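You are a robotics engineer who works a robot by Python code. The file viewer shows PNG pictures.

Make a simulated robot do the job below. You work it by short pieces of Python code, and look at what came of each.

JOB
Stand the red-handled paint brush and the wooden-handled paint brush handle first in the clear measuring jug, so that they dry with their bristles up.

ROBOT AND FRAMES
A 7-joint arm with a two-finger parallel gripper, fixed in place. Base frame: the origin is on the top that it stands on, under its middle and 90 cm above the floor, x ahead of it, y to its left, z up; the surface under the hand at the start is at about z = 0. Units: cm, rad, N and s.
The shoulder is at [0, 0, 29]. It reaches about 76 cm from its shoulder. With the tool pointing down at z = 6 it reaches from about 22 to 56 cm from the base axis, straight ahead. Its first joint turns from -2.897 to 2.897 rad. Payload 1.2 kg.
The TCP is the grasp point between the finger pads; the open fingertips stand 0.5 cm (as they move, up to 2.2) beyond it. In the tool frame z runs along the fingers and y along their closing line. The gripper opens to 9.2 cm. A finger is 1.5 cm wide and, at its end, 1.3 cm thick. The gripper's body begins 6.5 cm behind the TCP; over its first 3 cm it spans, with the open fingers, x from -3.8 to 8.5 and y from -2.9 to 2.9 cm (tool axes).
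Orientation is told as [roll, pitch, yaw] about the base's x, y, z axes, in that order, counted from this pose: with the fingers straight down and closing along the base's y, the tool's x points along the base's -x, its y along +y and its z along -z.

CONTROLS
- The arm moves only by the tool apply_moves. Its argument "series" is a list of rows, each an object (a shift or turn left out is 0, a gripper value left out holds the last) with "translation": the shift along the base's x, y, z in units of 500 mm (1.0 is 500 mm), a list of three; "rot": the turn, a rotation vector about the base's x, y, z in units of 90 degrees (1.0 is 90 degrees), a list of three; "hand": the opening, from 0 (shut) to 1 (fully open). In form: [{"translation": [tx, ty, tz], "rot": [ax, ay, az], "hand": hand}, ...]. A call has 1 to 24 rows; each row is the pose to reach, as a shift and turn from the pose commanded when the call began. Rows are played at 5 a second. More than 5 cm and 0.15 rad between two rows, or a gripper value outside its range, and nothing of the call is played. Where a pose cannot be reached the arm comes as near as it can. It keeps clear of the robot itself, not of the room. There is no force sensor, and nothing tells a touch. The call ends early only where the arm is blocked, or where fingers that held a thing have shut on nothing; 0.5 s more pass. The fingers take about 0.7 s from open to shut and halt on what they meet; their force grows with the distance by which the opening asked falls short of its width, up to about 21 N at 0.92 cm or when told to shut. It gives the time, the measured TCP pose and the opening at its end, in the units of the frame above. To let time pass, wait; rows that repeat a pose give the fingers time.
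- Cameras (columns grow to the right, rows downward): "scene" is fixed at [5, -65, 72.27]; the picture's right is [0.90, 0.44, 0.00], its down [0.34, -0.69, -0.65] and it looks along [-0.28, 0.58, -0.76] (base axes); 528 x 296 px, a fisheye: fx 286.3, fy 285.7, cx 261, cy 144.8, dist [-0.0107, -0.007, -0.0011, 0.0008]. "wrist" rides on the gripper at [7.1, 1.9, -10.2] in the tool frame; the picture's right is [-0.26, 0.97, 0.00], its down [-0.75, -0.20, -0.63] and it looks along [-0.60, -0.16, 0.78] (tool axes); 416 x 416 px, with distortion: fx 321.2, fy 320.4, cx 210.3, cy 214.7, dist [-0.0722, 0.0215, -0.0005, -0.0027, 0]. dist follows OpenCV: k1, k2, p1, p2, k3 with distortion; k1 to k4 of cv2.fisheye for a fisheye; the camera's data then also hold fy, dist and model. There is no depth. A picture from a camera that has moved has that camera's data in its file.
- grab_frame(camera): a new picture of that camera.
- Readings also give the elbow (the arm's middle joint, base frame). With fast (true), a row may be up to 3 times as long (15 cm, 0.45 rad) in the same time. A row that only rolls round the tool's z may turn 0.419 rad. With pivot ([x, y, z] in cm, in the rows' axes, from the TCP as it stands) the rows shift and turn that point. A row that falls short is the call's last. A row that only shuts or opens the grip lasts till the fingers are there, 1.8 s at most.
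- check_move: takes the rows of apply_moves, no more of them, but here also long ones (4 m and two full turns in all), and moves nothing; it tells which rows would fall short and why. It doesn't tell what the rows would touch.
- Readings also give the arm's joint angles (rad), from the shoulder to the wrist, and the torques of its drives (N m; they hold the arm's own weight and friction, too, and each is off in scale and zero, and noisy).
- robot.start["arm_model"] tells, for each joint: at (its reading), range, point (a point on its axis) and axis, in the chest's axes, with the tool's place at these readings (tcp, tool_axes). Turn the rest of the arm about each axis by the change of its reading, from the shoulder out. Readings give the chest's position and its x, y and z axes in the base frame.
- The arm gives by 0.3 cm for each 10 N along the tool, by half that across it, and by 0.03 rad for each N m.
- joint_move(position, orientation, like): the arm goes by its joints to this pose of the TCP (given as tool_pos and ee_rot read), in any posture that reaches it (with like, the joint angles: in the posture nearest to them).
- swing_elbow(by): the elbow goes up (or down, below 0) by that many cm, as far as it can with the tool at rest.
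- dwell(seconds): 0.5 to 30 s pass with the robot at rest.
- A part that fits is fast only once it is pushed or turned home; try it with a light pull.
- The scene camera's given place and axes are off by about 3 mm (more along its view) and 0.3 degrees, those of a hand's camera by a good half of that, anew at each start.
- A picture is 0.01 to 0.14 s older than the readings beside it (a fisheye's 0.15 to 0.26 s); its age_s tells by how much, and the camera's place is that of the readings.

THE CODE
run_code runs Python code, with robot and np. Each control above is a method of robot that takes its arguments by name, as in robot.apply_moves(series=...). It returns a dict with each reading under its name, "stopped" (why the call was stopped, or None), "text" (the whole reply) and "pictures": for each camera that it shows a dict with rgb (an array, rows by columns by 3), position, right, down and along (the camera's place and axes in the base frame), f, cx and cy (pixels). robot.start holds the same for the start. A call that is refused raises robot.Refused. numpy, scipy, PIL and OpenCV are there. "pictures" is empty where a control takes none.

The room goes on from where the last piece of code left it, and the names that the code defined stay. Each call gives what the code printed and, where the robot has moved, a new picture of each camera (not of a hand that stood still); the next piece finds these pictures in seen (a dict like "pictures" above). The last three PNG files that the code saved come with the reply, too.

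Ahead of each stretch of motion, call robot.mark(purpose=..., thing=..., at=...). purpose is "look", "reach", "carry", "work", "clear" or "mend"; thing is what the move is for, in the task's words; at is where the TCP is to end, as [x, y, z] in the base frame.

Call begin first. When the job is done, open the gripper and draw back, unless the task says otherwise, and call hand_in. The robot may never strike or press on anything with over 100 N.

Request:
begin()

```text
The code runs in /workdir/runs/start0.
time: 0.0
tool_pos: [33.04, -3.9, 42.51]
ee_rot: [0.0, 0.0, 0.0]
opening: 9.22
joint angles: [0.168, 0.124, 0.038, 1.377, -0.08, 1.641, -0.049]
joint torques: [0.14, -5.23, -0.26, -3.84, -0.07, 0.02, -0.02]
elbow: [6.58, -1.05, 57.32]
chest position: [0.01, -0.07, 28.96]
chest axes: [[1.0, 0.0, 0.0], [0.0, 1.0, 0.0], [0.0, 0.0, 1.0]]
at 0 s; pictures: scene, wrist
```

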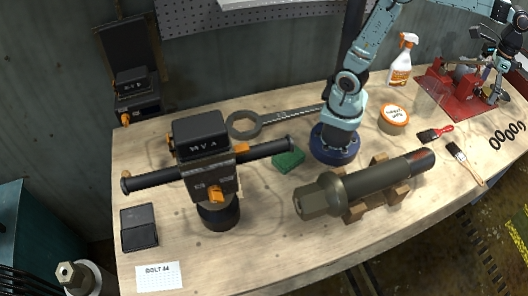

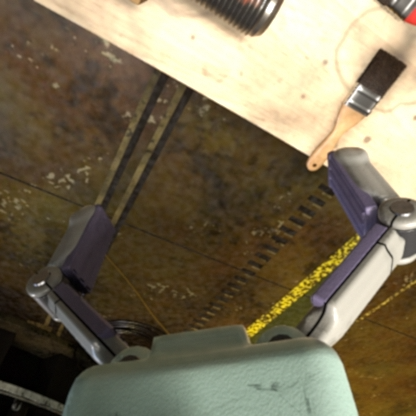

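```python
import cv2, json
from PIL import Image
s=robot.start
print({k:(v if k!='pictures' else None) for k,v in s.items()})
for c,p in s['pictures'].items():
    print(c,{k:v for k,v in p.items() if k!='rgb'})
sc=s['pictures']['scene']['rgb']
Image.fromarray(sc).resize((1584,888),Image.LANCZOS).save('a.png')
Image.fromarray(sc[20:220,360:528]).resize((168*6,1200),Image.LANCZOS).save('b.png')
Image.fromarray(s['pictures']['wrist']['rgb']).resize((1248,1248),Image.LANCZOS).save('c.png')
```

```text
{'stopped': None, 'text': 'time: 0.0\ntool_pos: [33.04, -3.9, 42.51]\nee_rot: [0.0, 0.0, 0.0]\nopening: 9.22\njoint angles: [0.168, 0.124, 0.038, 1.377, -0.08, 1.641, -0.049]\njoint torques: [0.14, -5.23, -0.26, -3.84, -0.07, 0.02, -0.02]\nelbow: [6.58, -1.05, 57.32]\nchest position: [0.01, -0.07, 28.96]\nchest axes: [[1.0, 0.0, 0.0], [0.0, 1.0, 0.0], [0.0, 0.0, 1.0]]', 'time': 0.0, 'tool_pos': [33.04, -3.9, 42.51], 'ee_rot': [0.0, 0.0, 0.0], 'opening': 9.22, 'joint angles': [0.168, 0.124, 0.038, 1.377, -0.08, 1.641, -0.049], 'joint torques': [0.14, -5.23, -0.26, -3.84, -0.07, 0.02, -0.02], 'elbow': [6.58, -1.05, 57.32], 'chest position': [0.01, -0.07, 28.96], 'chest axes': [[1.0, 0.0, 0.0], [0.0, 1.0, 0.0], [0.0, 0.0, 1.0]], 'pictures': None, 'arm_model': {'at': [0.16808, 0.12462, 0.03892, 1.37654, -0.08116, 1.64043, -0.04852], 'range': [[-2.86234, 2.86234], [-1.46608, 2.05949], [-2.56563, 2.56563], [0.03491, 2.56563], [-1.46608, 1.46608], [-2.00713, 2.00713], [-3.00197, 3.00197]], 'point': [[0.0, 0.0, -10.0], [0.0, 0.0, 0.0], [1.07, -0.18, 8.64], [6.51, -0.99, 28.41], [27.66, -3.76, 32.9], [33.04, -4.02, 33.28], [33.04, -4.03, 26.28]], 'axis': [[0.0, 0.0, -1.0], [0.1672, 0.9859, 0.0], [0.1225, -0.0208, 0.9922], [0.129, 0.9916, 0.0048], [0.0697, -0.0042, -0.9976], [0.0485, 0.9988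, -0.0008], [0.0002, -0.0008, -1.0]], 'slides': [False, False, False, False, False, False, False], 'tcp': [33.05, -4.04, 13.68], 'tool_axes': [[-1.0, 0.0, -0.0002], [0.0, 1.0, -0.0008], [0.0002, -0.0008, -1.0]]}}
scene {'position': array([  5.  , -65.  ,  72.27]), 'right': array([0.8979, 0.4402, 0.    ]), 'down': array([ 0.3363, -0.6859, -0.6453]), 'along': array([-0.2841,  0.5794, -0.7639]), 'f': 286.3, 'cx': 261.0, 'cy': 144.8, 'fy': 285.7, 'dist': array([-0.0107, -0.007 , -0.0011,  0.0008]), 'model': 'fisheye', 'age_s': 0.25}
wrist {'position': array([25.84, -2.21, 52.97]), 'right': array([ 0.2609,  0.9654, -0.001 ]), 'down': array([ 0.7535, -0.2031,  0.6252]), 'along': array([ 0.6033, -0.1638, -0.7805]), 'f': 321.2, 'cx': 210.3, 'cy': 214.7, 'fy': 320.4, 'dist': array([-0.0722,  0.0215, -0.0005, -0.0027,  0.    ]), 'model': 'radial', 'age_s': 0.036}
at 0 s; pictures: a.png, b.png, c.png
```

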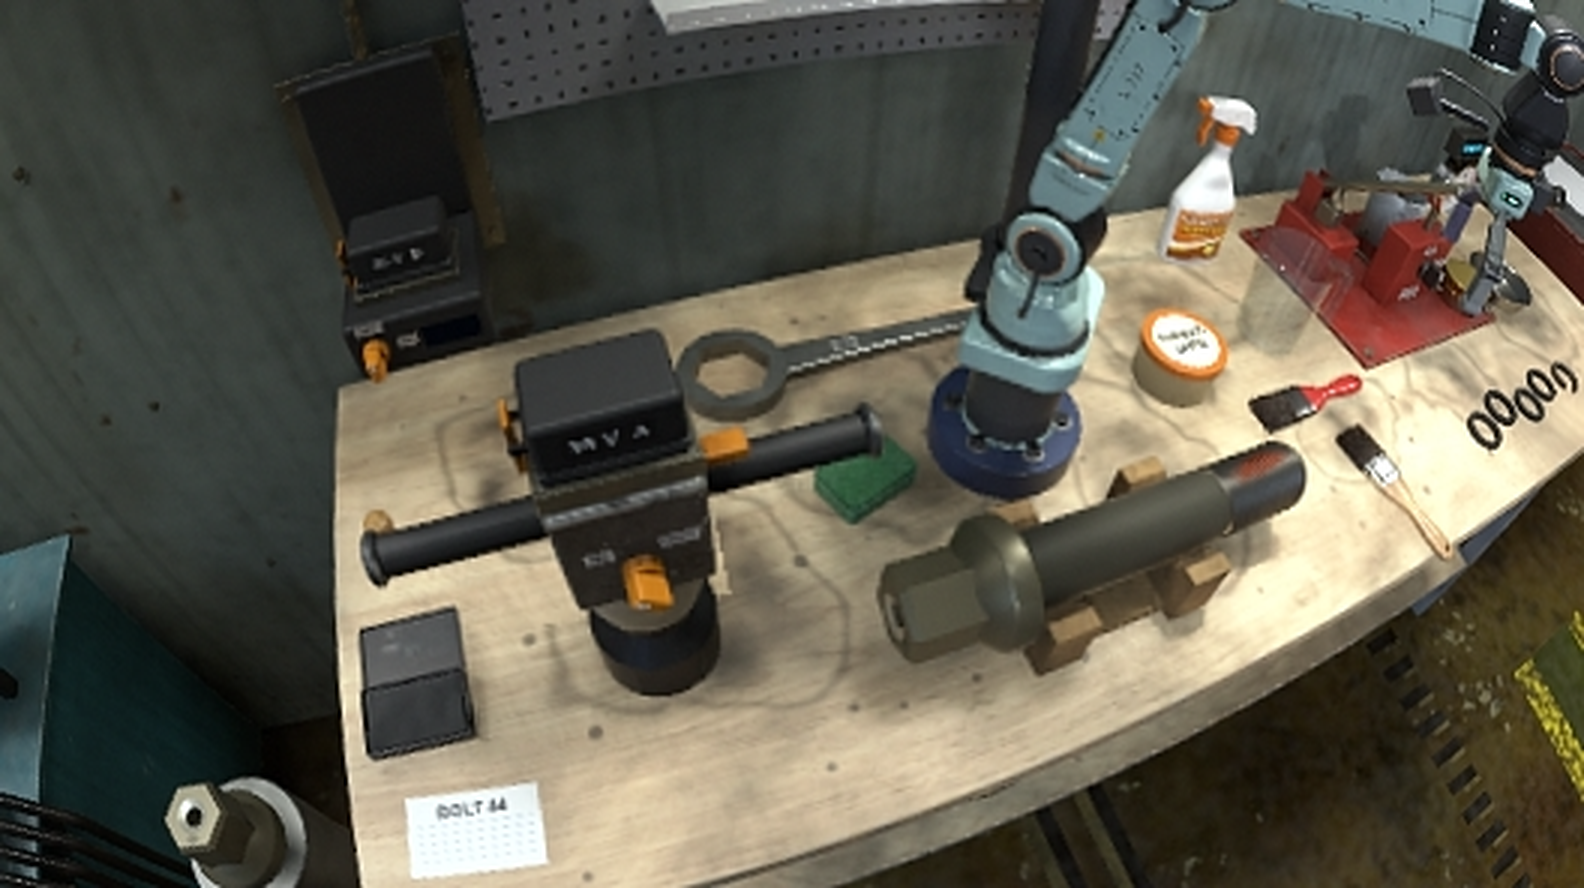

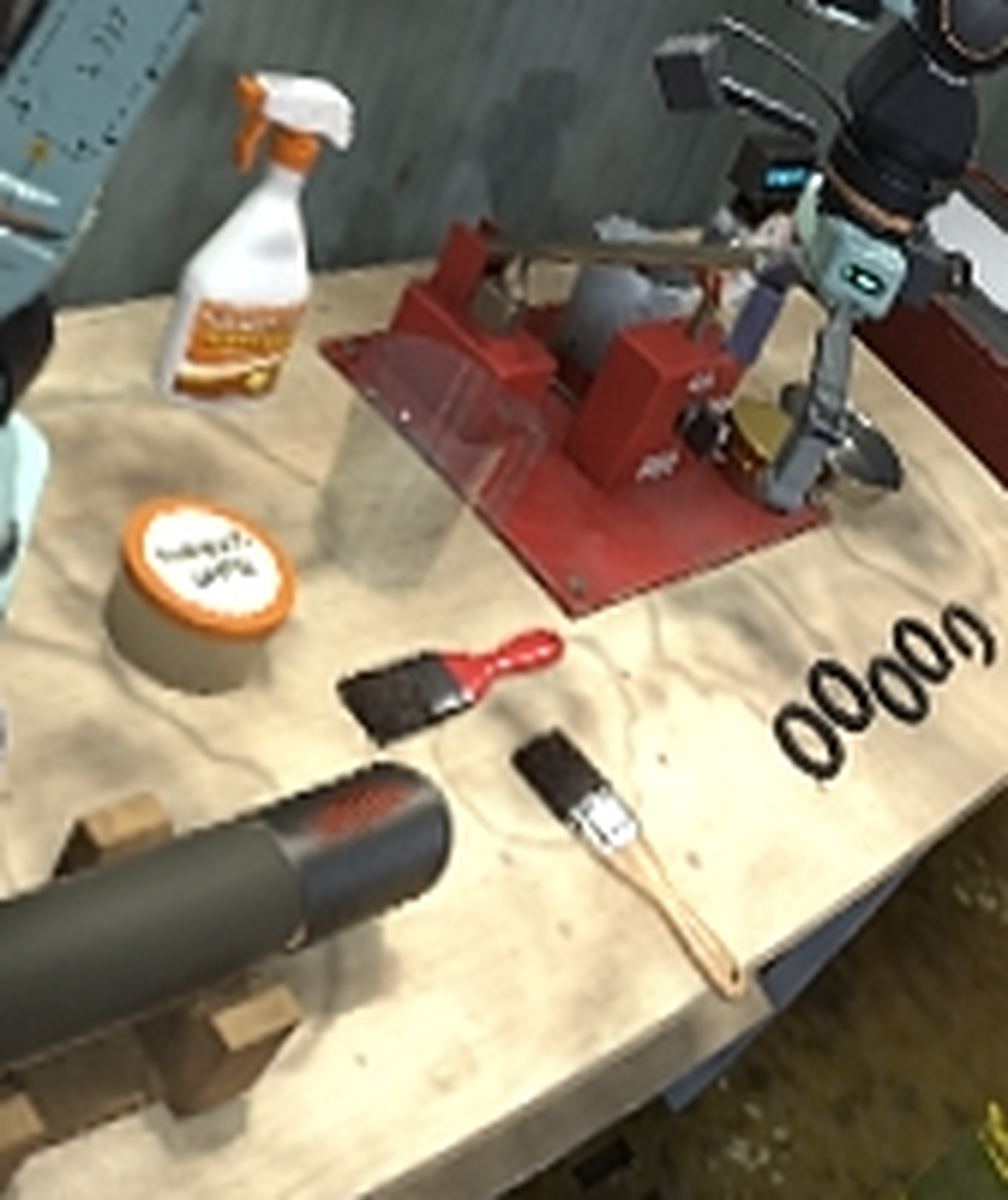

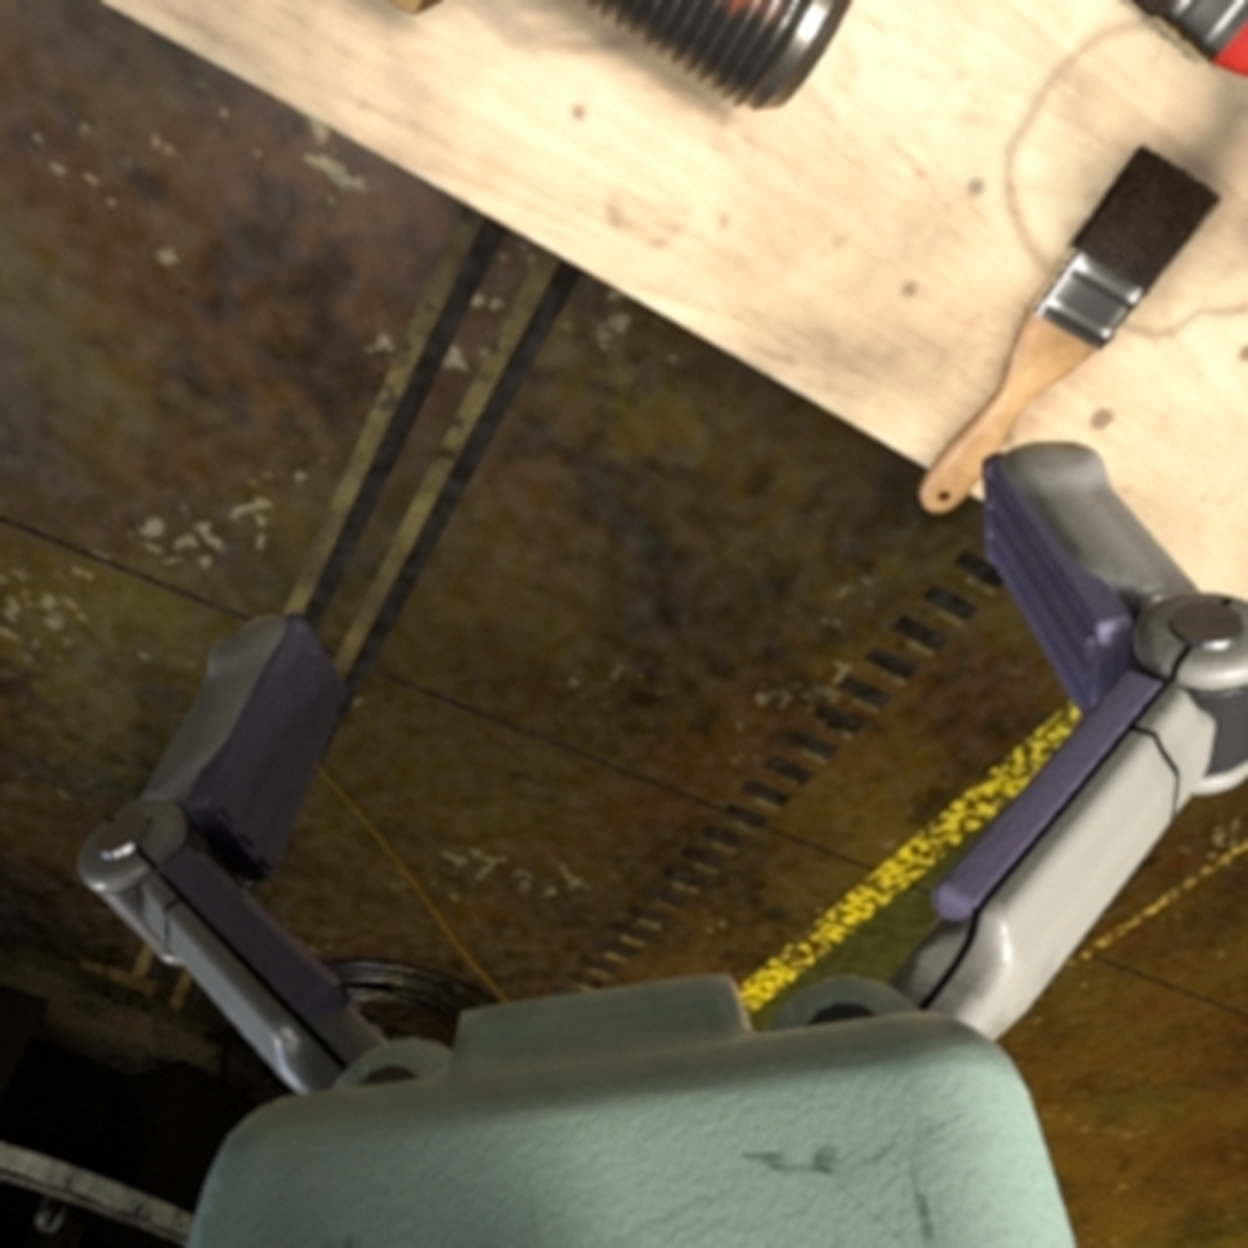

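```python
from scipy.spatial.transform import Rotation as Rot
from PIL import ImageDraw
def Kof(p): return np.array([[p['f'],0,p['cx']],[0,p.get('fy',p['f']),p['cy']],[0,0,1.]])
def Rof(p):
    R=np.array([p['right'],p['down'],p['along']],float)
    u,_,vt=np.linalg.svd(R); return u@vt
def proj(p,P):
    P=np.asarray(P,float).reshape(-1,3)
    Q=(P-p['position'])@Rof(p).T
    if p['model']=='fisheye':
        uv,_=cv2.fisheye.projectPoints(Q.reshape(-1,1,3),np.zeros(3),np.zeros(3),Kof(p),np.array(p['dist'],float))
    else:
        uv,_=cv2.projectPoints(Q.reshape(-1,1,3),np.zeros(3),np.zeros(3),Kof(p),np.array(p['dist'],float))
    uv=uv.reshape(-1,2); uv[Q[:,2]<=0.1]=-1e4
    return uv
def ray(p,uv):
    uv=np.asarray(uv,float).reshape(-1,1,2)
    if p['model']=='fisheye': n=cv2.fisheye.undistortPoints(uv,Kof(p),np.array(p['dist'],float))
    else: n=cv2.undistortPoints(uv,Kof(p),np.array(p['dist'],float))
    n=n.reshape(-1,2); d=np.c_[n,np.ones(len(n))]@Rof(p)
    return d/np.linalg.norm(d,axis=1)[:,None]
def hit(p,uv,z=0):
    d=ray(p,uv); t=(z-p['position'][2])/d[:,2]
    return p['position']+d*t[:,None]
def tri(obs):
    A=np.zeros((3,3));b=np.zeros(3)
    for p,uv in obs:
        d=ray(p,uv)[0];M=np.eye(3)-np.outer(d,d);A+=M;b+=M@p['position']
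    X=np.linalg.solve(A,b)
    return X,[np.round(proj(p,X)[0]-np.array(uv),1) for p,uv in obs]
def topmap(p,x0,x1,y0,y1,z=0,k=16,name=None,step=5):
    # picture right = +x , up = +y
    xs=np.arange(x0,x1,1/k); ys=np.arange(y1,y0,-1/k)
    X,Y=np.meshgrid(xs,ys)
    uv=proj(p,np.c_[X.ravel(),Y.ravel(),np.full(X.size,z)]).astype(np.float32)
    im=cv2.remap(p['rgb'],uv[:,0].reshape(X.shape),uv[:,1].reshape(X.shape),cv2.INTER_CUBIC)
    I=Image.fromarray(im);d=ImageDraw.Draw(I,'RGBA')
    for x in range(int(np.ceil(x0/step)*step),int(x1)+1,step):
        d.line([((x-x0)*k,0),((x-x0)*k,I.size[1])],fill=(0,120,255,90));d.text(((x-x0)*k+2,2),str(x),fill=(0,90,255,255))
    for y in range(int(np.ceil(y0/step)*step),int(y1)+1,step):
        d.line([(0,(y1-y)*k),(I.size[0],(y1-y)*k)],fill=(0,120,255,90));d.text((2,(y1-y)*k+2),str(y),fill=(0,90,255,255))
    if name:I.save(name)
    return I
S0=s['pictures']['scene'];W0=s['pictures']['wrist']
fr=[robot.grab_frame(camera='scene')['pictures']['scene']['rgb'].astype(float) for i in range(8)]
print(np.std(fr,axis=0).mean())
S0a=dict(S0);S0a['rgb']=np.mean(fr,axis=0).round().astype(np.uint8)
topmap(S0a,-20,60,-20,60,0,14,'a.png');topmap(W0,10,60,-10,40,0.7,20,'b.png')
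Image.fromarray(S0a['rgb'][65:130,400:465]).resize((1170,1170),Image.BICUBIC).save('c.png')
```

```text
0.70174281682578
at 0 s; pictures: a.png, b.png, c.png
```

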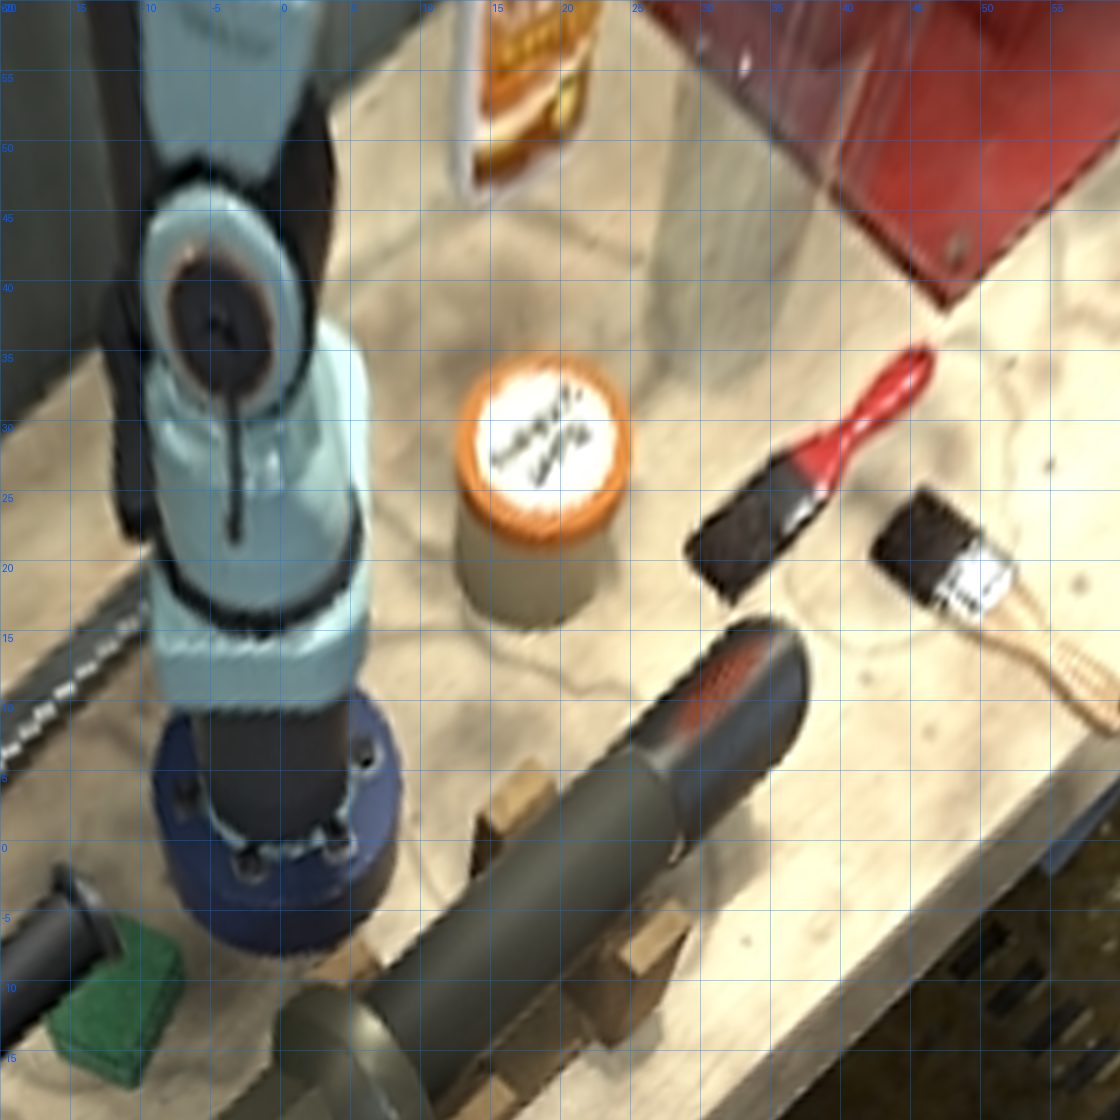

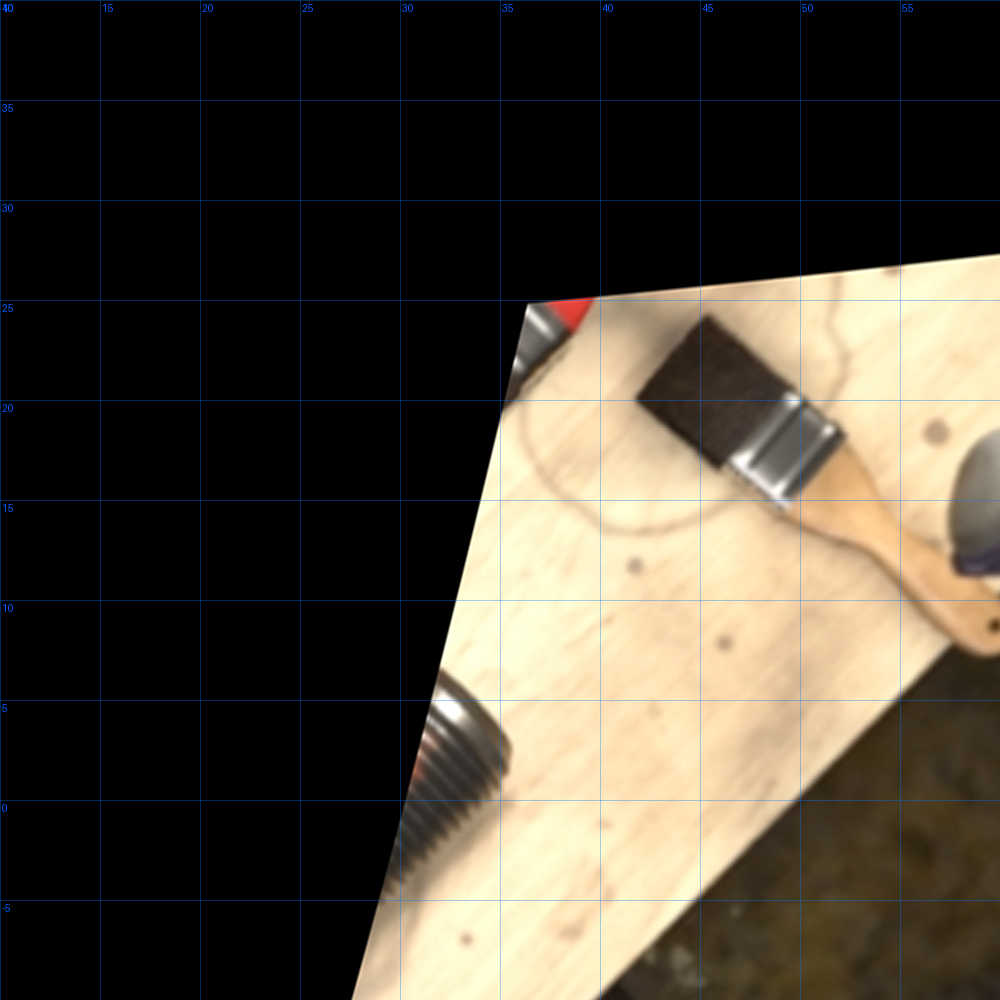

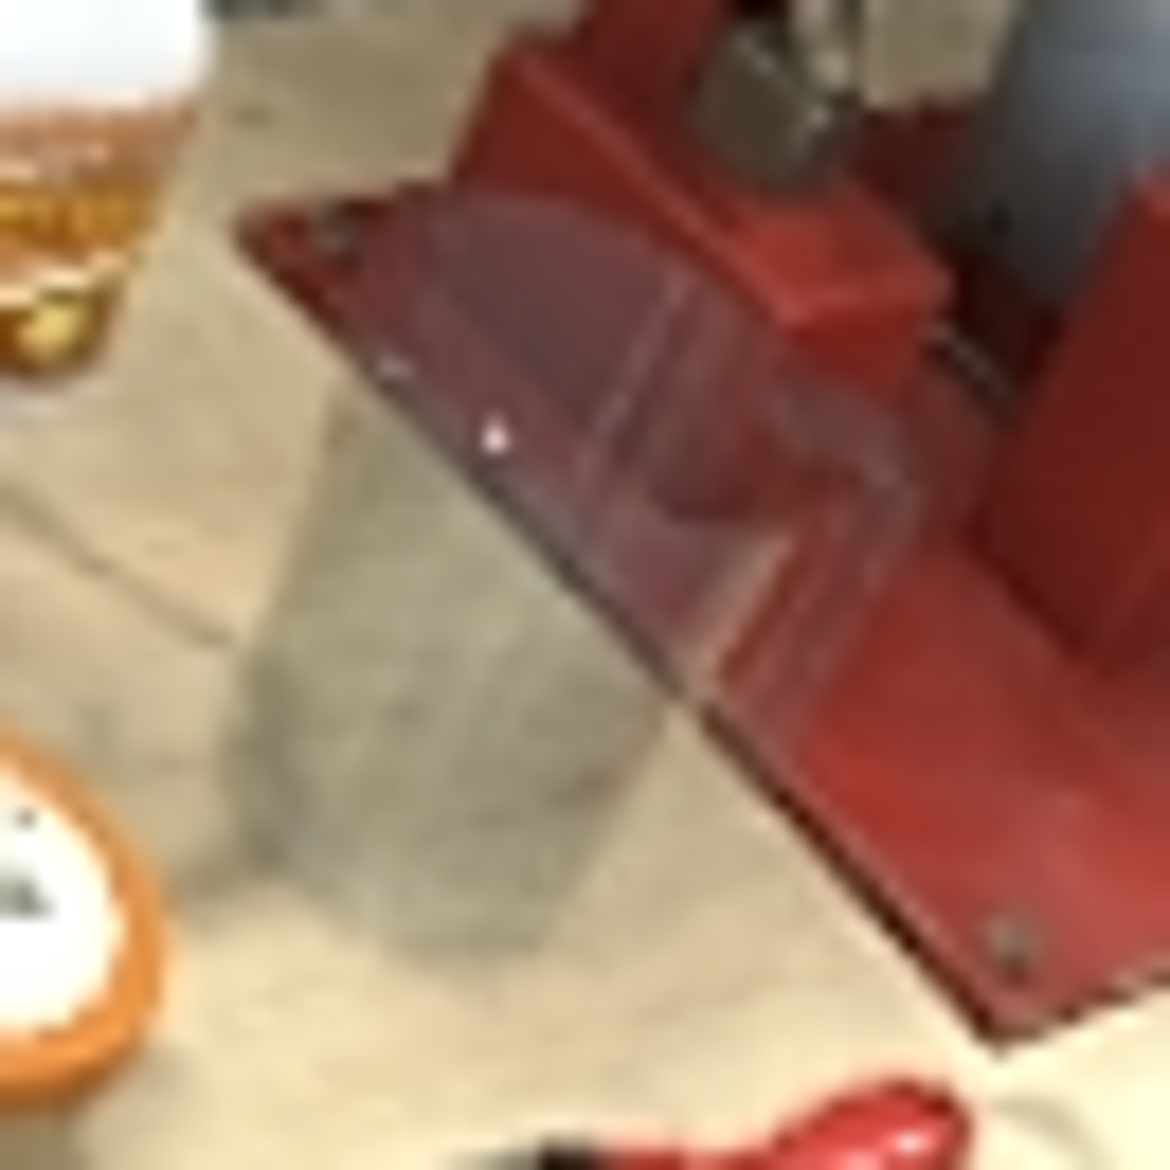

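```python
def crop(p,u0,u1,v0,v1,k,curves=(),pts=(),name=None,gain=None):
    im=p['rgb'][v0:v1,u0:u1]
    if gain is not None: im=np.clip((im.astype(float)-gain[0])*255/(gain[1]-gain[0]),0,255).astype(np.uint8)
    I=Image.fromarray(im).resize(((u1-u0)*k,(v1-v0)*k),Image.BICUBIC);d=ImageDraw.Draw(I)
    f=lambda P:(proj(p,P)+0.5-[u0,v0])*k
    for c in curves:
        q=f(c)
        for a in q: d.ellipse([a[0]-1,a[1]-1,a[0]+1,a[1]+1],fill=(0,255,255))
    for P in pts:
        a=f(P)[0]; d.ellipse([a[0]-4,a[1]-4,a[0]+4,a[1]+4],outline=(0,255,0))
    if name:I.save(name)
    return I
def circ(x,y,z,r,n=72):
    t=np.linspace(0,2*np.pi,n,endpoint=False);return np.c_[x+r*np.cos(t),y+r*np.sin(t),np.full(n,z)]
crop(S0a,400,465,65,130,16,[circ(30.6,37,0,4.6),circ(30.6,37,13.5,5.5)],name='a.png')
crop(S0a,450,528,0,115,10,pts=[W0['position'],[33.04,-3.9,42.51],[33.04,-3.9-4.6,42.0],[33.04,-3.9+4.6,42.0],[33.04,-3.9,49],[33.04,-3.9,62.2]],name='b.png')
crop(W0,295,416,35,180,8,name='c.png')
# table spots
for a,b in [((975/3-.5,187/3-.5),(360+507/6-.5,20+857/6-.5)),((909/3-.5,289/3-.5),(360+565/6-.5,20+928/6-.5)),((1102/3-.5,418/3-.5),(360+694/6-.5,20+859/6-.5)),((578/3-.5,111/3-.5),(360+361/6-.5,20+1059/6-.5))]:
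    print(tri([(W0,a),(S0,b)]))
```

```text
(array([41.98452729, 11.91032975, -0.18224142]), [array([-0.,  0.]), array([-0., -0.])])
(array([46.47037604,  7.98234827, -0.11554759]), [array([ 0. , -0.1]), array([0.1, 0. ])])
(array([57.41287202, 18.82598395, -0.39234435]), [array([0. , 0.1]), array([-0., -0.])])
(array([33.34362639, -7.03761135, -0.11203263]), [array([-0. , -0.1]), array([0., 0.])])
at 0 s; pictures: a.png, b.png, c.png
```

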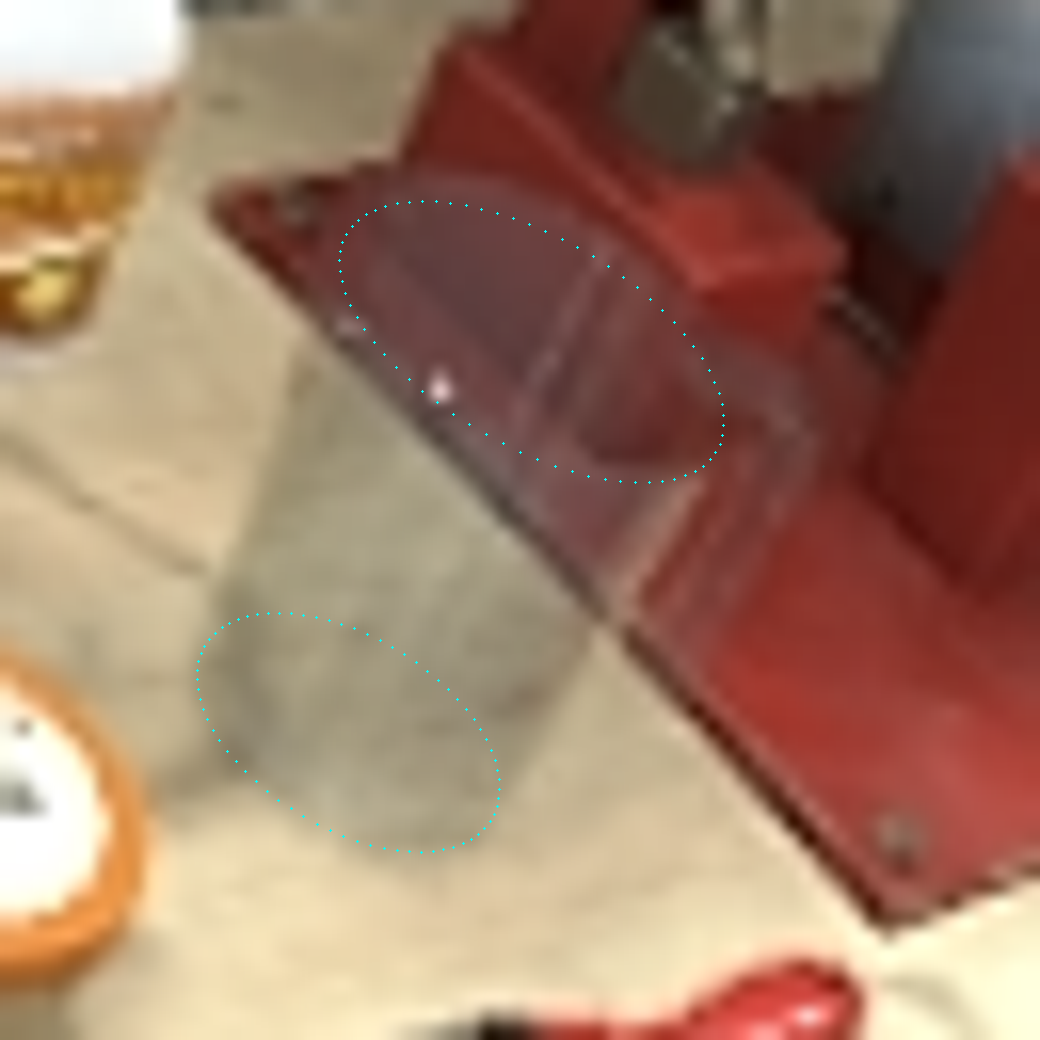

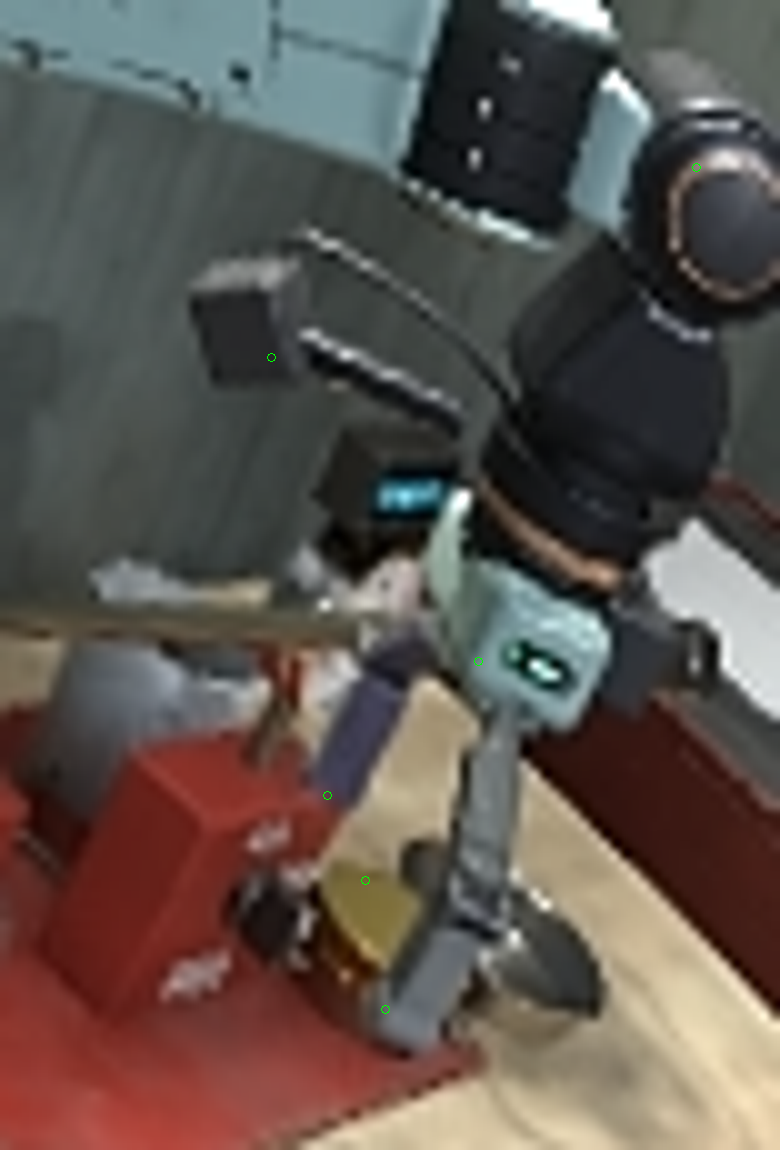

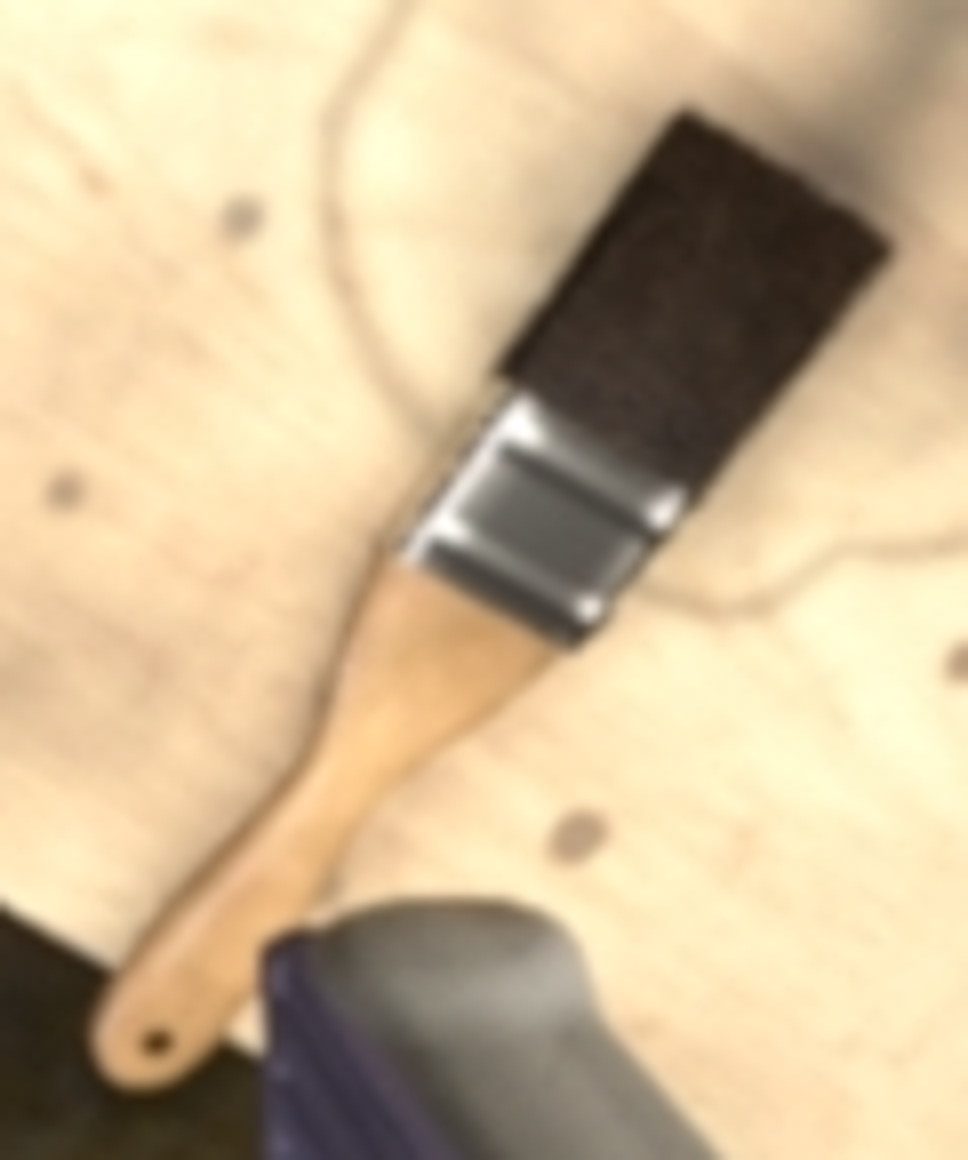

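```python
from scipy.optimize import least_squares
AM=s['arm_model'];q0=np.array(AM['at']);rng=np.array(AM['range']);PT=np.array(AM['point']);AX=np.array(AM['axis']);AX/=np.linalg.norm(AX,axis=1)[:,None]
CH=np.array([0,0,29.])
RD=np.diag([-1.,1,-1])
def fk(q,full=False):
    R=np.eye(3);t=np.zeros(3);pts=[]
    for i in range(7):
        pts.append(R@PT[i]+t+CH)
        Ri=Rot.from_rotvec(AX[i]*(q[i]-q0[i])).as_matrix()
        t=R@(PT[i]-Ri@PT[i])+t;R=R@Ri
    P=R@np.array(AM['tcp'])+t+CH;Rt=R@np.array(AM['tool_axes']).T
    return (P,Rt,np.array(pts)) if full else (P,Rt)
def ik(P,R,qi,w=0.02):
    def f(q):
        p,r=fk(q);return np.r_[p-P,20*Rot.from_matrix(r@R.T).as_rotvec(),w*(q-qi)]
    o=least_squares(f,np.clip(qi,rng[:,0]+.051,rng[:,1]-.051),bounds=(rng[:,0]+.05,rng[:,1]-.05),max_nfev=60)
    return o.x,np.linalg.norm(o.fun[:6])
def ori(yaw,tilt):
    # yaw (deg) of the camera's facing direction; tilt>0: fingers point forward (away from camera side)
    return (Rot.from_euler('z',yaw,degrees=True)*Rot.from_euler('y',-tilt,degrees=True)).as_matrix()@RD
def Rread(r): return Rot.from_euler('xyz',r['ee_rot']).as_matrix()@RD
np.set_printoptions(precision=2,suppress=True,linewidth=150)
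print('red')
for yaw,t in [(45,0),(45,25),(45,35),(-135,-30),(-135,-40)]:
    q,e=ik(np.array([36,24,2.2]),ori(yaw,t),q0);print(yaw,t,q,round(e,2))
print('wood')
for yaw,t in [(-41,0),(-41,25),(-41,35),(139,-30),(139,-40)]:
    q,e=ik(np.array([48.5,18,2.2]),ori(yaw,t),q0);print(yaw,t,q,round(e,2))
print('jug')
for t in (-45,-60):
  for yaw in (-135,-110,-90,-70,-50,-30,-10,110,130,150):
    o=[ik(np.array([30.6,37,z]),ori(yaw,t),np.array([-.8,.4,0,1.2,0,1.5,np.radians(50-yaw)*.8])) for z in (16,33)]
    print(t,yaw,[(q,round(e,2)) for q,e in o])
```

```text
red
45 0 [-0.54  0.98  0.09  1.57  0.09  0.59 -0.25] 0.0
45 25 [-0.39  0.9   0.19  1.96  0.02 -0.13 -0.31] 0.0
45 35 [-0.33  0.93  0.21  2.06 -0.05 -0.41 -0.39] 0.0
-135 -30 [ 0.    1.06  0.72  2.    0.36 -0.29  2.62] 0.0
-135 -40 [ 0.16  1.19  0.83  2.09  0.33 -0.57  2.45] 0.0
wood
-41 0 [-0.29  1.25  0.21  0.96  0.33  0.91  0.81] 0.0
-41 25 [-0.54  1.19  0.05  1.19  0.55  0.55  0.93] 0.0
-41 35 [-0.64  1.22 -0.02  1.22  0.65  0.46  0.99] 0.0
139 -30 [-0.87  1.26 -0.61  1.26 -0.07  0.58 -1.69] 0.0
139 -40 [-0.97  1.33 -0.66  1.28  0.07  0.55 -1.66] 0.0
jug
-45 -135 [(array([-0.14,  0.99,  1.25,  2.02,  0.89, -0.39,  2.95]), np.float64(0.0)), (array([-0.01,  0.49,  1.33,  1.82,  0.71,  0.22,  2.95]), np.float64(0.0))]
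-45 -110 [(array([-0.33,  0.66,  0.5 ,  2.  , -0.11, -0.14,  2.57]), np.float64(0.0)), (array([0.04, 0.38, 0.99, 1.8 , 0.02, 0.39, 2.7 ]), np.float64(0.0))]
-45 -90 [(array([-0.25,  0.74,  0.47,  1.85, -0.35,  0.15,  2.24]), np.float64(0.0)), (array([ 0.02,  0.49,  0.87,  1.65, -0.26,  0.61,  2.47]), np.float64(0.0))]
-45 -70 [(array([-0.23,  0.86,  0.46,  1.62, -0.49,  0.51,  2.03]), np.float64(0.0)), (array([-0.01,  0.67,  0.89,  1.41, -0.37,  0.92,  2.26]), np.float64(0.0))]
-45 -50 [(array([-0.19,  1.04,  0.64,  1.33, -0.41,  0.94,  1.77]), np.float64(0.0)), (array([-0.09,  0.89,  1.06,  1.11, -0.09,  1.32,  1.83]), np.float64(0.0))]
-45 -30 [(array([-0.28,  1.21,  0.79,  0.99, -0.06,  1.37,  1.32]), np.float64(0.0)), (array([-0.41,  1.03,  0.87,  0.59,  0.31,  1.81,  1.2 ]), np.float64(0.0))]
-45 -10 [(array([-0.57,  1.41,  0.63,  0.35,  0.09,  1.9 ,  0.92]), np.float64(0.0)), (array([-0.46,  1.09,  0.86,  0.5 , -0.  ,  1.96,  1.25]), np.float64(2.62))]
-45 110 [(array([-1.16,  1.46, -0.64,  0.24, -0.02,  1.96, -0.98]), np.float64(0.0)), (array([-1.3 ,  1.08, -0.86,  0.51, -0.  ,  1.96, -1.24]), np.float64(2.76))]
-45 130 [(array([-1.47,  1.21, -0.79,  0.97,  0.05,  1.39, -1.3 ]), np.float64(0.0)), (array([-1.33,  1.04, -0.85,  0.55, -0.31,  1.84, -1.18]), np.float64(0.0))]
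-45 150 [(array([-1.56,  1.05, -0.63,  1.31,  0.42,  0.95, -1.78]), np.float64(0.0)), (array([-1.66,  0.9 , -1.06,  1.09,  0.08,  1.34, -1.81]), np.float64(0.0))]
-60 -135 [(array([-0.09,  1.19,  1.32,  2.15,  0.98, -0.85,  2.95]), np.float64(0.0)), (array([ 0.1 ,  0.75,  1.65,  2.02,  0.97, -0.27,  2.95]), np.float64(0.0))]
-60 -110 [(array([-0.18,  0.79,  0.57,  2.12, -0.31, -0.48,  2.33]), np.float64(0.0)), (array([ 0.2 ,  0.4 ,  1.07,  2.  , -0.14, -0.  ,  2.64]), np.float64(0.0))]
-60 -90 [(array([-0.06,  0.89,  0.58,  1.92, -0.51, -0.03,  2.03]), np.float64(0.0)), (array([ 0.23,  0.59,  1.05,  1.81, -0.35,  0.33,  2.35]), np.float64(0.0))]
-60 -70 [(array([-0.09,  1.  ,  0.54,  1.63, -0.67,  0.43,  1.94]), np.float64(0.0)), (array([ 0.14,  0.79,  1.  ,  1.53, -0.5 ,  0.74,  2.22]), np.float64(0.0))]
-60 -50 [(array([-0.06,  1.23,  0.81,  1.28, -0.49,  0.98,  1.75]), np.float64(0.0)), (array([ 0.03,  1.06,  1.22,  1.17, -0.23,  1.24,  1.91]), np.float64(0.0))]
-60 -30 [(array([-0.23,  1.4 ,  0.99,  0.84,  0.04,  1.52,  1.23]), np.float64(0.0)), (array([-0.33,  1.16,  1.1 ,  0.55,  0.33,  1.84,  1.23]), np.float64(0.0))]
-60 -10 [(array([-0.49,  1.51,  0.86,  0.34, -0.  ,  1.96,  1.07]), np.float64(1.7)), (array([-0.36,  1.21,  1.14,  0.55, -0.  ,  1.96,  1.37]), np.float64(3.62))]
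-60 110 [(array([-1.27,  1.51, -0.86,  0.35, -0.  ,  1.96, -1.06]), np.float64(1.85)), (array([-1.4 ,  1.21, -1.14,  0.55, -0.  ,  1.96, -1.36]), np.float64(3.8))]
-60 130 [(array([-1.52,  1.41, -0.98,  0.81,  0.01,  1.54, -1.26]), np.float64(0.0)), (array([-1.4 ,  1.17, -1.08,  0.5 , -0.33,  1.88, -1.21]), np.float64(0.0))]
-60 150 [(array([-1.7 ,  1.24, -0.81,  1.26,  0.49,  1.  , -1.75]), np.float64(0.0)), (array([-1.79,  1.07, -1.23,  1.15,  0.22,  1.26, -1.89]), np.float64(0.0))]
at 0 s; pictures: none, as the robot has not moved
```

```python
from scipy.interpolate import PchipInterpolator, CubicSpline
cmd=dict(P=np.array(s['tool_pos'],float),yaw=0.,tilt=0.,hand=1.0)
def plan(wps,step=4.0,astep=0.125,ease=0.25,start=None,nmin=3):
    # wps: list of (P,yaw,tilt,hand); smooth path, eased at both ends
    c=start or cmd
    W=np.array([np.r_[c['P'],c['yaw'],c['tilt'],c['hand']]]+[np.r_[w[0],w[1],w[2],w[3]] for w in wps],float)
    cost=lambda D:np.maximum(np.linalg.norm(D[:,:3],axis=1)/step,np.radians(np.linalg.norm(D[:,3:5],axis=1))/astep)+1e-6
    t=np.r_[0,np.cumsum(cost(np.diff(W,axis=0)))]
    D=PchipInterpolator(t,W)(np.linspace(0,t[-1],600))
    L=np.r_[0,np.cumsum(cost(np.diff(D,axis=0)))]
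    n=nmin
    while True:
        u=(np.arange(n)+.5)/n;v=np.minimum(1,np.minimum(u,1-u)/ease*0.8+0.2);v=v/v.sum()*L[-1]
        if v.max()<=1.0:break
        n+=1
    return np.array([np.interp(np.cumsum(v),L,D[:,k]) for k in range(6)]).T
def rows_of(path):
    R0=ori(cmd['yaw'],cmd['tilt'])
    return [dict(translation=((w[:3]-cmd['P'])/50).tolist(),rot=(Rot.from_matrix(ori(w[3],w[4])@R0.T).as_rotvec()/(np.pi/2)).tolist(),hand=float(np.clip(w[5],0,1))) for w in path]
def go(path):
    global last
    r=robot.apply_moves(series=rows_of(path));w=path[-1]
    cmd.update(P=w[:3].copy(),yaw=w[3],tilt=w[4],hand=w[5]);last=r
    print(r['text']);print('stopped',r['stopped'],'err',np.array(r['tool_pos'])-cmd['P'],np.degrees(Rot.from_matrix(Rread(r)@ori(w[3],w[4]).T).as_rotvec()))
    return r
Rc=np.array([W0['right'],W0['down'],W0['along']])@RD; Pc=RD.T@(W0['position']-np.array(s['tool_pos']))
print(Rc,Pc)
def simcam(P,R):
    p=dict(W0);p['position']=P+R@Pc;p['right'],p['down'],p['along']=Rc@R.T;return p
G=np.array([35.8,23.8,2.2]);Rg=ori(45,20)
for back in (8,12,18,25):
    p=simcam(G-Rg[:,2]*back,Rg)
    print(back,G-Rg[:,2]*back,proj(p,[[30.5,18.5,.8],[36,24,.8],[46,34.3,.8],[30.6,37,0],[30.6,37,14],[39,37,13],[48.5,18,.7]]).round().tolist())
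topmap(S0a,25,52,13,40,0.9,36,'a.png',step=1)
path=plan([(np.array([32.3,12,30]),32,13,.88),(G-Rg[:,2]*12,45,20,.82)])
print(path);print(robot.check_move(series=rows_of(path))['text'])
```

```text
[[-0.26  0.97  0.  ]
 [-0.75 -0.2  -0.63]
 [-0.6  -0.16  0.78]] [  7.2    1.69 -10.46]
8 [33.87 21.87  9.72] [[171.0, -29.0], [214.0, 106.0], [250.0, 217.0], [401.0, 113.0], [509.0, 300.0], [366.0, 324.0], [72.0, 191.0]]
12 [32.9  20.9  13.48] [[178.0, -30.0], [213.0, 87.0], [246.0, 194.0], [379.0, 95.0], [463.0, 245.0], [348.0, 280.0], [87.0, 166.0]]
18 [31.45 19.45 19.11] [[185.0, -30.0], [213.0, 66.0], [242.0, 166.0], [353.0, 75.0], [415.0, 189.0], [327.0, 230.0], [104.0, 138.0]]
25 [29.75 17.75 25.69] [[190.0, -31.0], [212.0, 50.0], [238.0, 141.0], [332.0, 58.0], [377.0, 146.0], [309.0, 188.0], [119.0, 113.0]]
[[32.97 -2.94 42.01  2.07  0.8   0.99]
 [32.85 -1.24 41.06  5.73  2.2   0.98]
 [32.69  1.22 39.55 10.96  4.22  0.96]
 [32.52  4.28 37.4  17.35  6.73  0.94]
 [32.39  7.24 34.96 23.33  9.16  0.91]
 [32.32 10.   32.29 28.54 11.39  0.89]
 [32.3  12.5  29.37 32.81 13.4   0.88]
 [32.34 14.74 26.26 36.46 15.19  0.86]
 [32.43 16.75 22.98 39.63 16.78  0.85]
 [32.56 18.5  19.57 42.21 18.15  0.84]
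 [32.71 19.74 16.7  43.82 19.12  0.83]
 [32.82 20.5  14.65 44.65 19.7   0.82]
 [32.9  20.9  13.48 45.   20.    0.82]]
every row is in reach
at 0 s; pictures: scene, wrist, a.png
```

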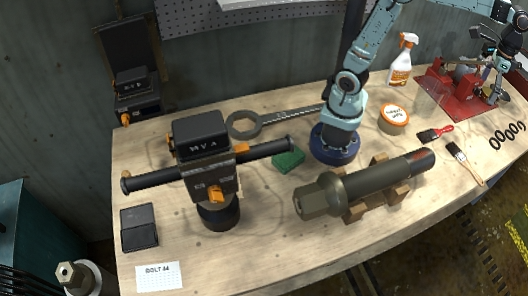

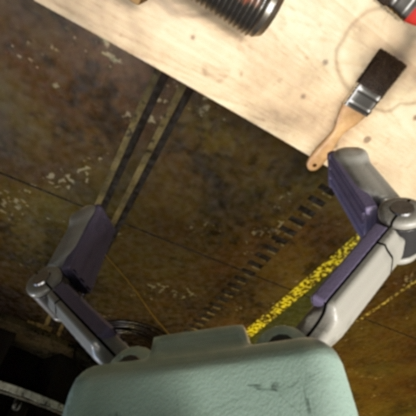

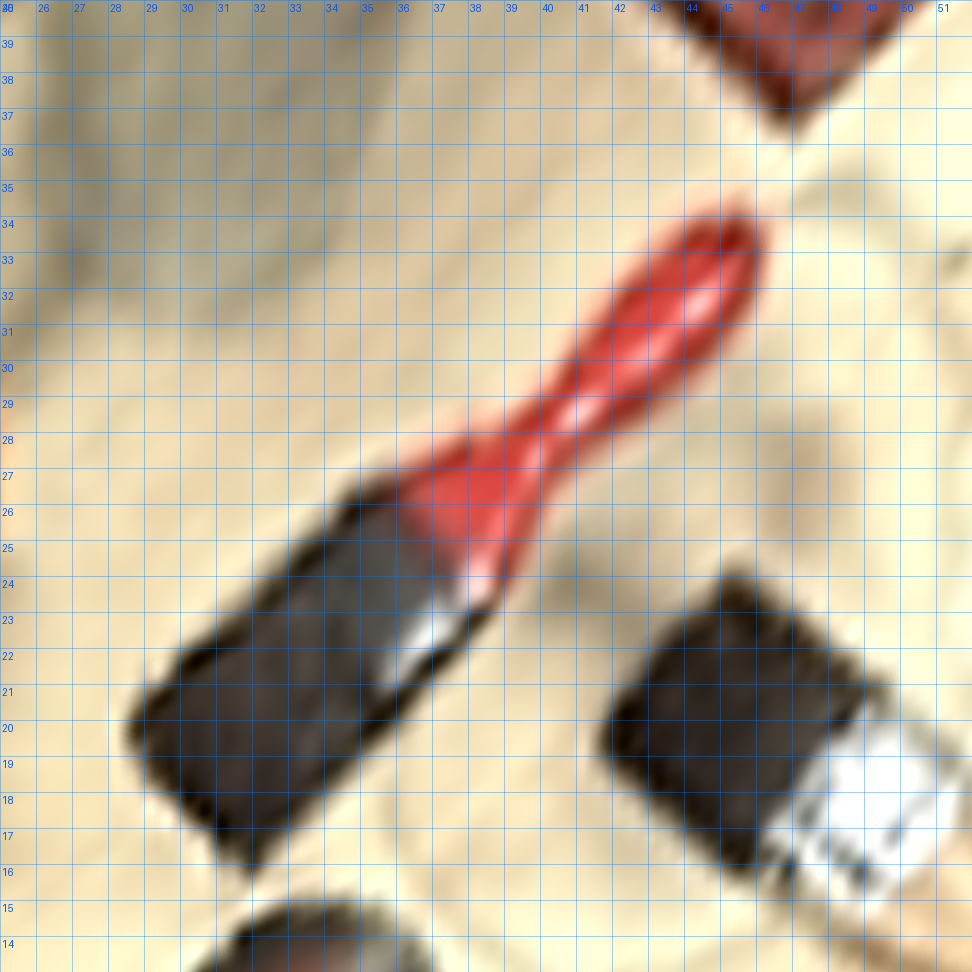

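```python
robot.mark(purpose='reach',thing='red-handled paint brush',at=[34.8,22.6,2.3])
path=plan([(np.array([32.3,9,34]),25,7,.92),(np.array([32.3,20.2,19]),45,14,.84)])
r=go(path)
W1=robot.grab_frame(camera='wrist')['pictures']['wrist'];r1=r
def avg(cam,n=6):
    ps=[robot.grab_frame(camera=cam)['pictures'][cam] for i in range(n)]
    p=dict(ps[-1]);p['rgb']=np.mean([x['rgb'].astype(float) for x in ps],axis=0).round().astype(np.uint8);return p
W1=avg('wrist');S1=avg('scene')
crop(W1,0,416,0,416,3,[circ(30.6,37,0,4.6),circ(30.6,37,14,5.6)],name='a.png')
topmap(W1,25,55,12,42,0.9,36,'b.png',step=1)
```

```text
time: 2.8
tool_pos: [32.29, 20.09, 19.25]
ee_rot: [-0.002, -0.241, 0.786]
opening: 7.67
joint angles: [-0.374, 0.339, 0.18, 2.028, 0.002, 0.543, -0.253]
joint torques: [-0.42, -6.11, 0.17, -3.46, -0.07, -0.25, -0.06]
elbow: [11.38, 4.91, 55.47]
joints allow a turn about the tool's z of: [3.316, -2.793]
chest position: [0.01, -0.07, 28.96]
chest axes: [[1.0, 0.0, 0.0], [0.0, 1.0, 0.0], [0.0, 0.0, 1.0]]
stopped None err [-0.01 -0.11  0.25] [-0.21  0.06  0.01]
at 3 s; pictures: scene, wrist, a.png, b.png
```

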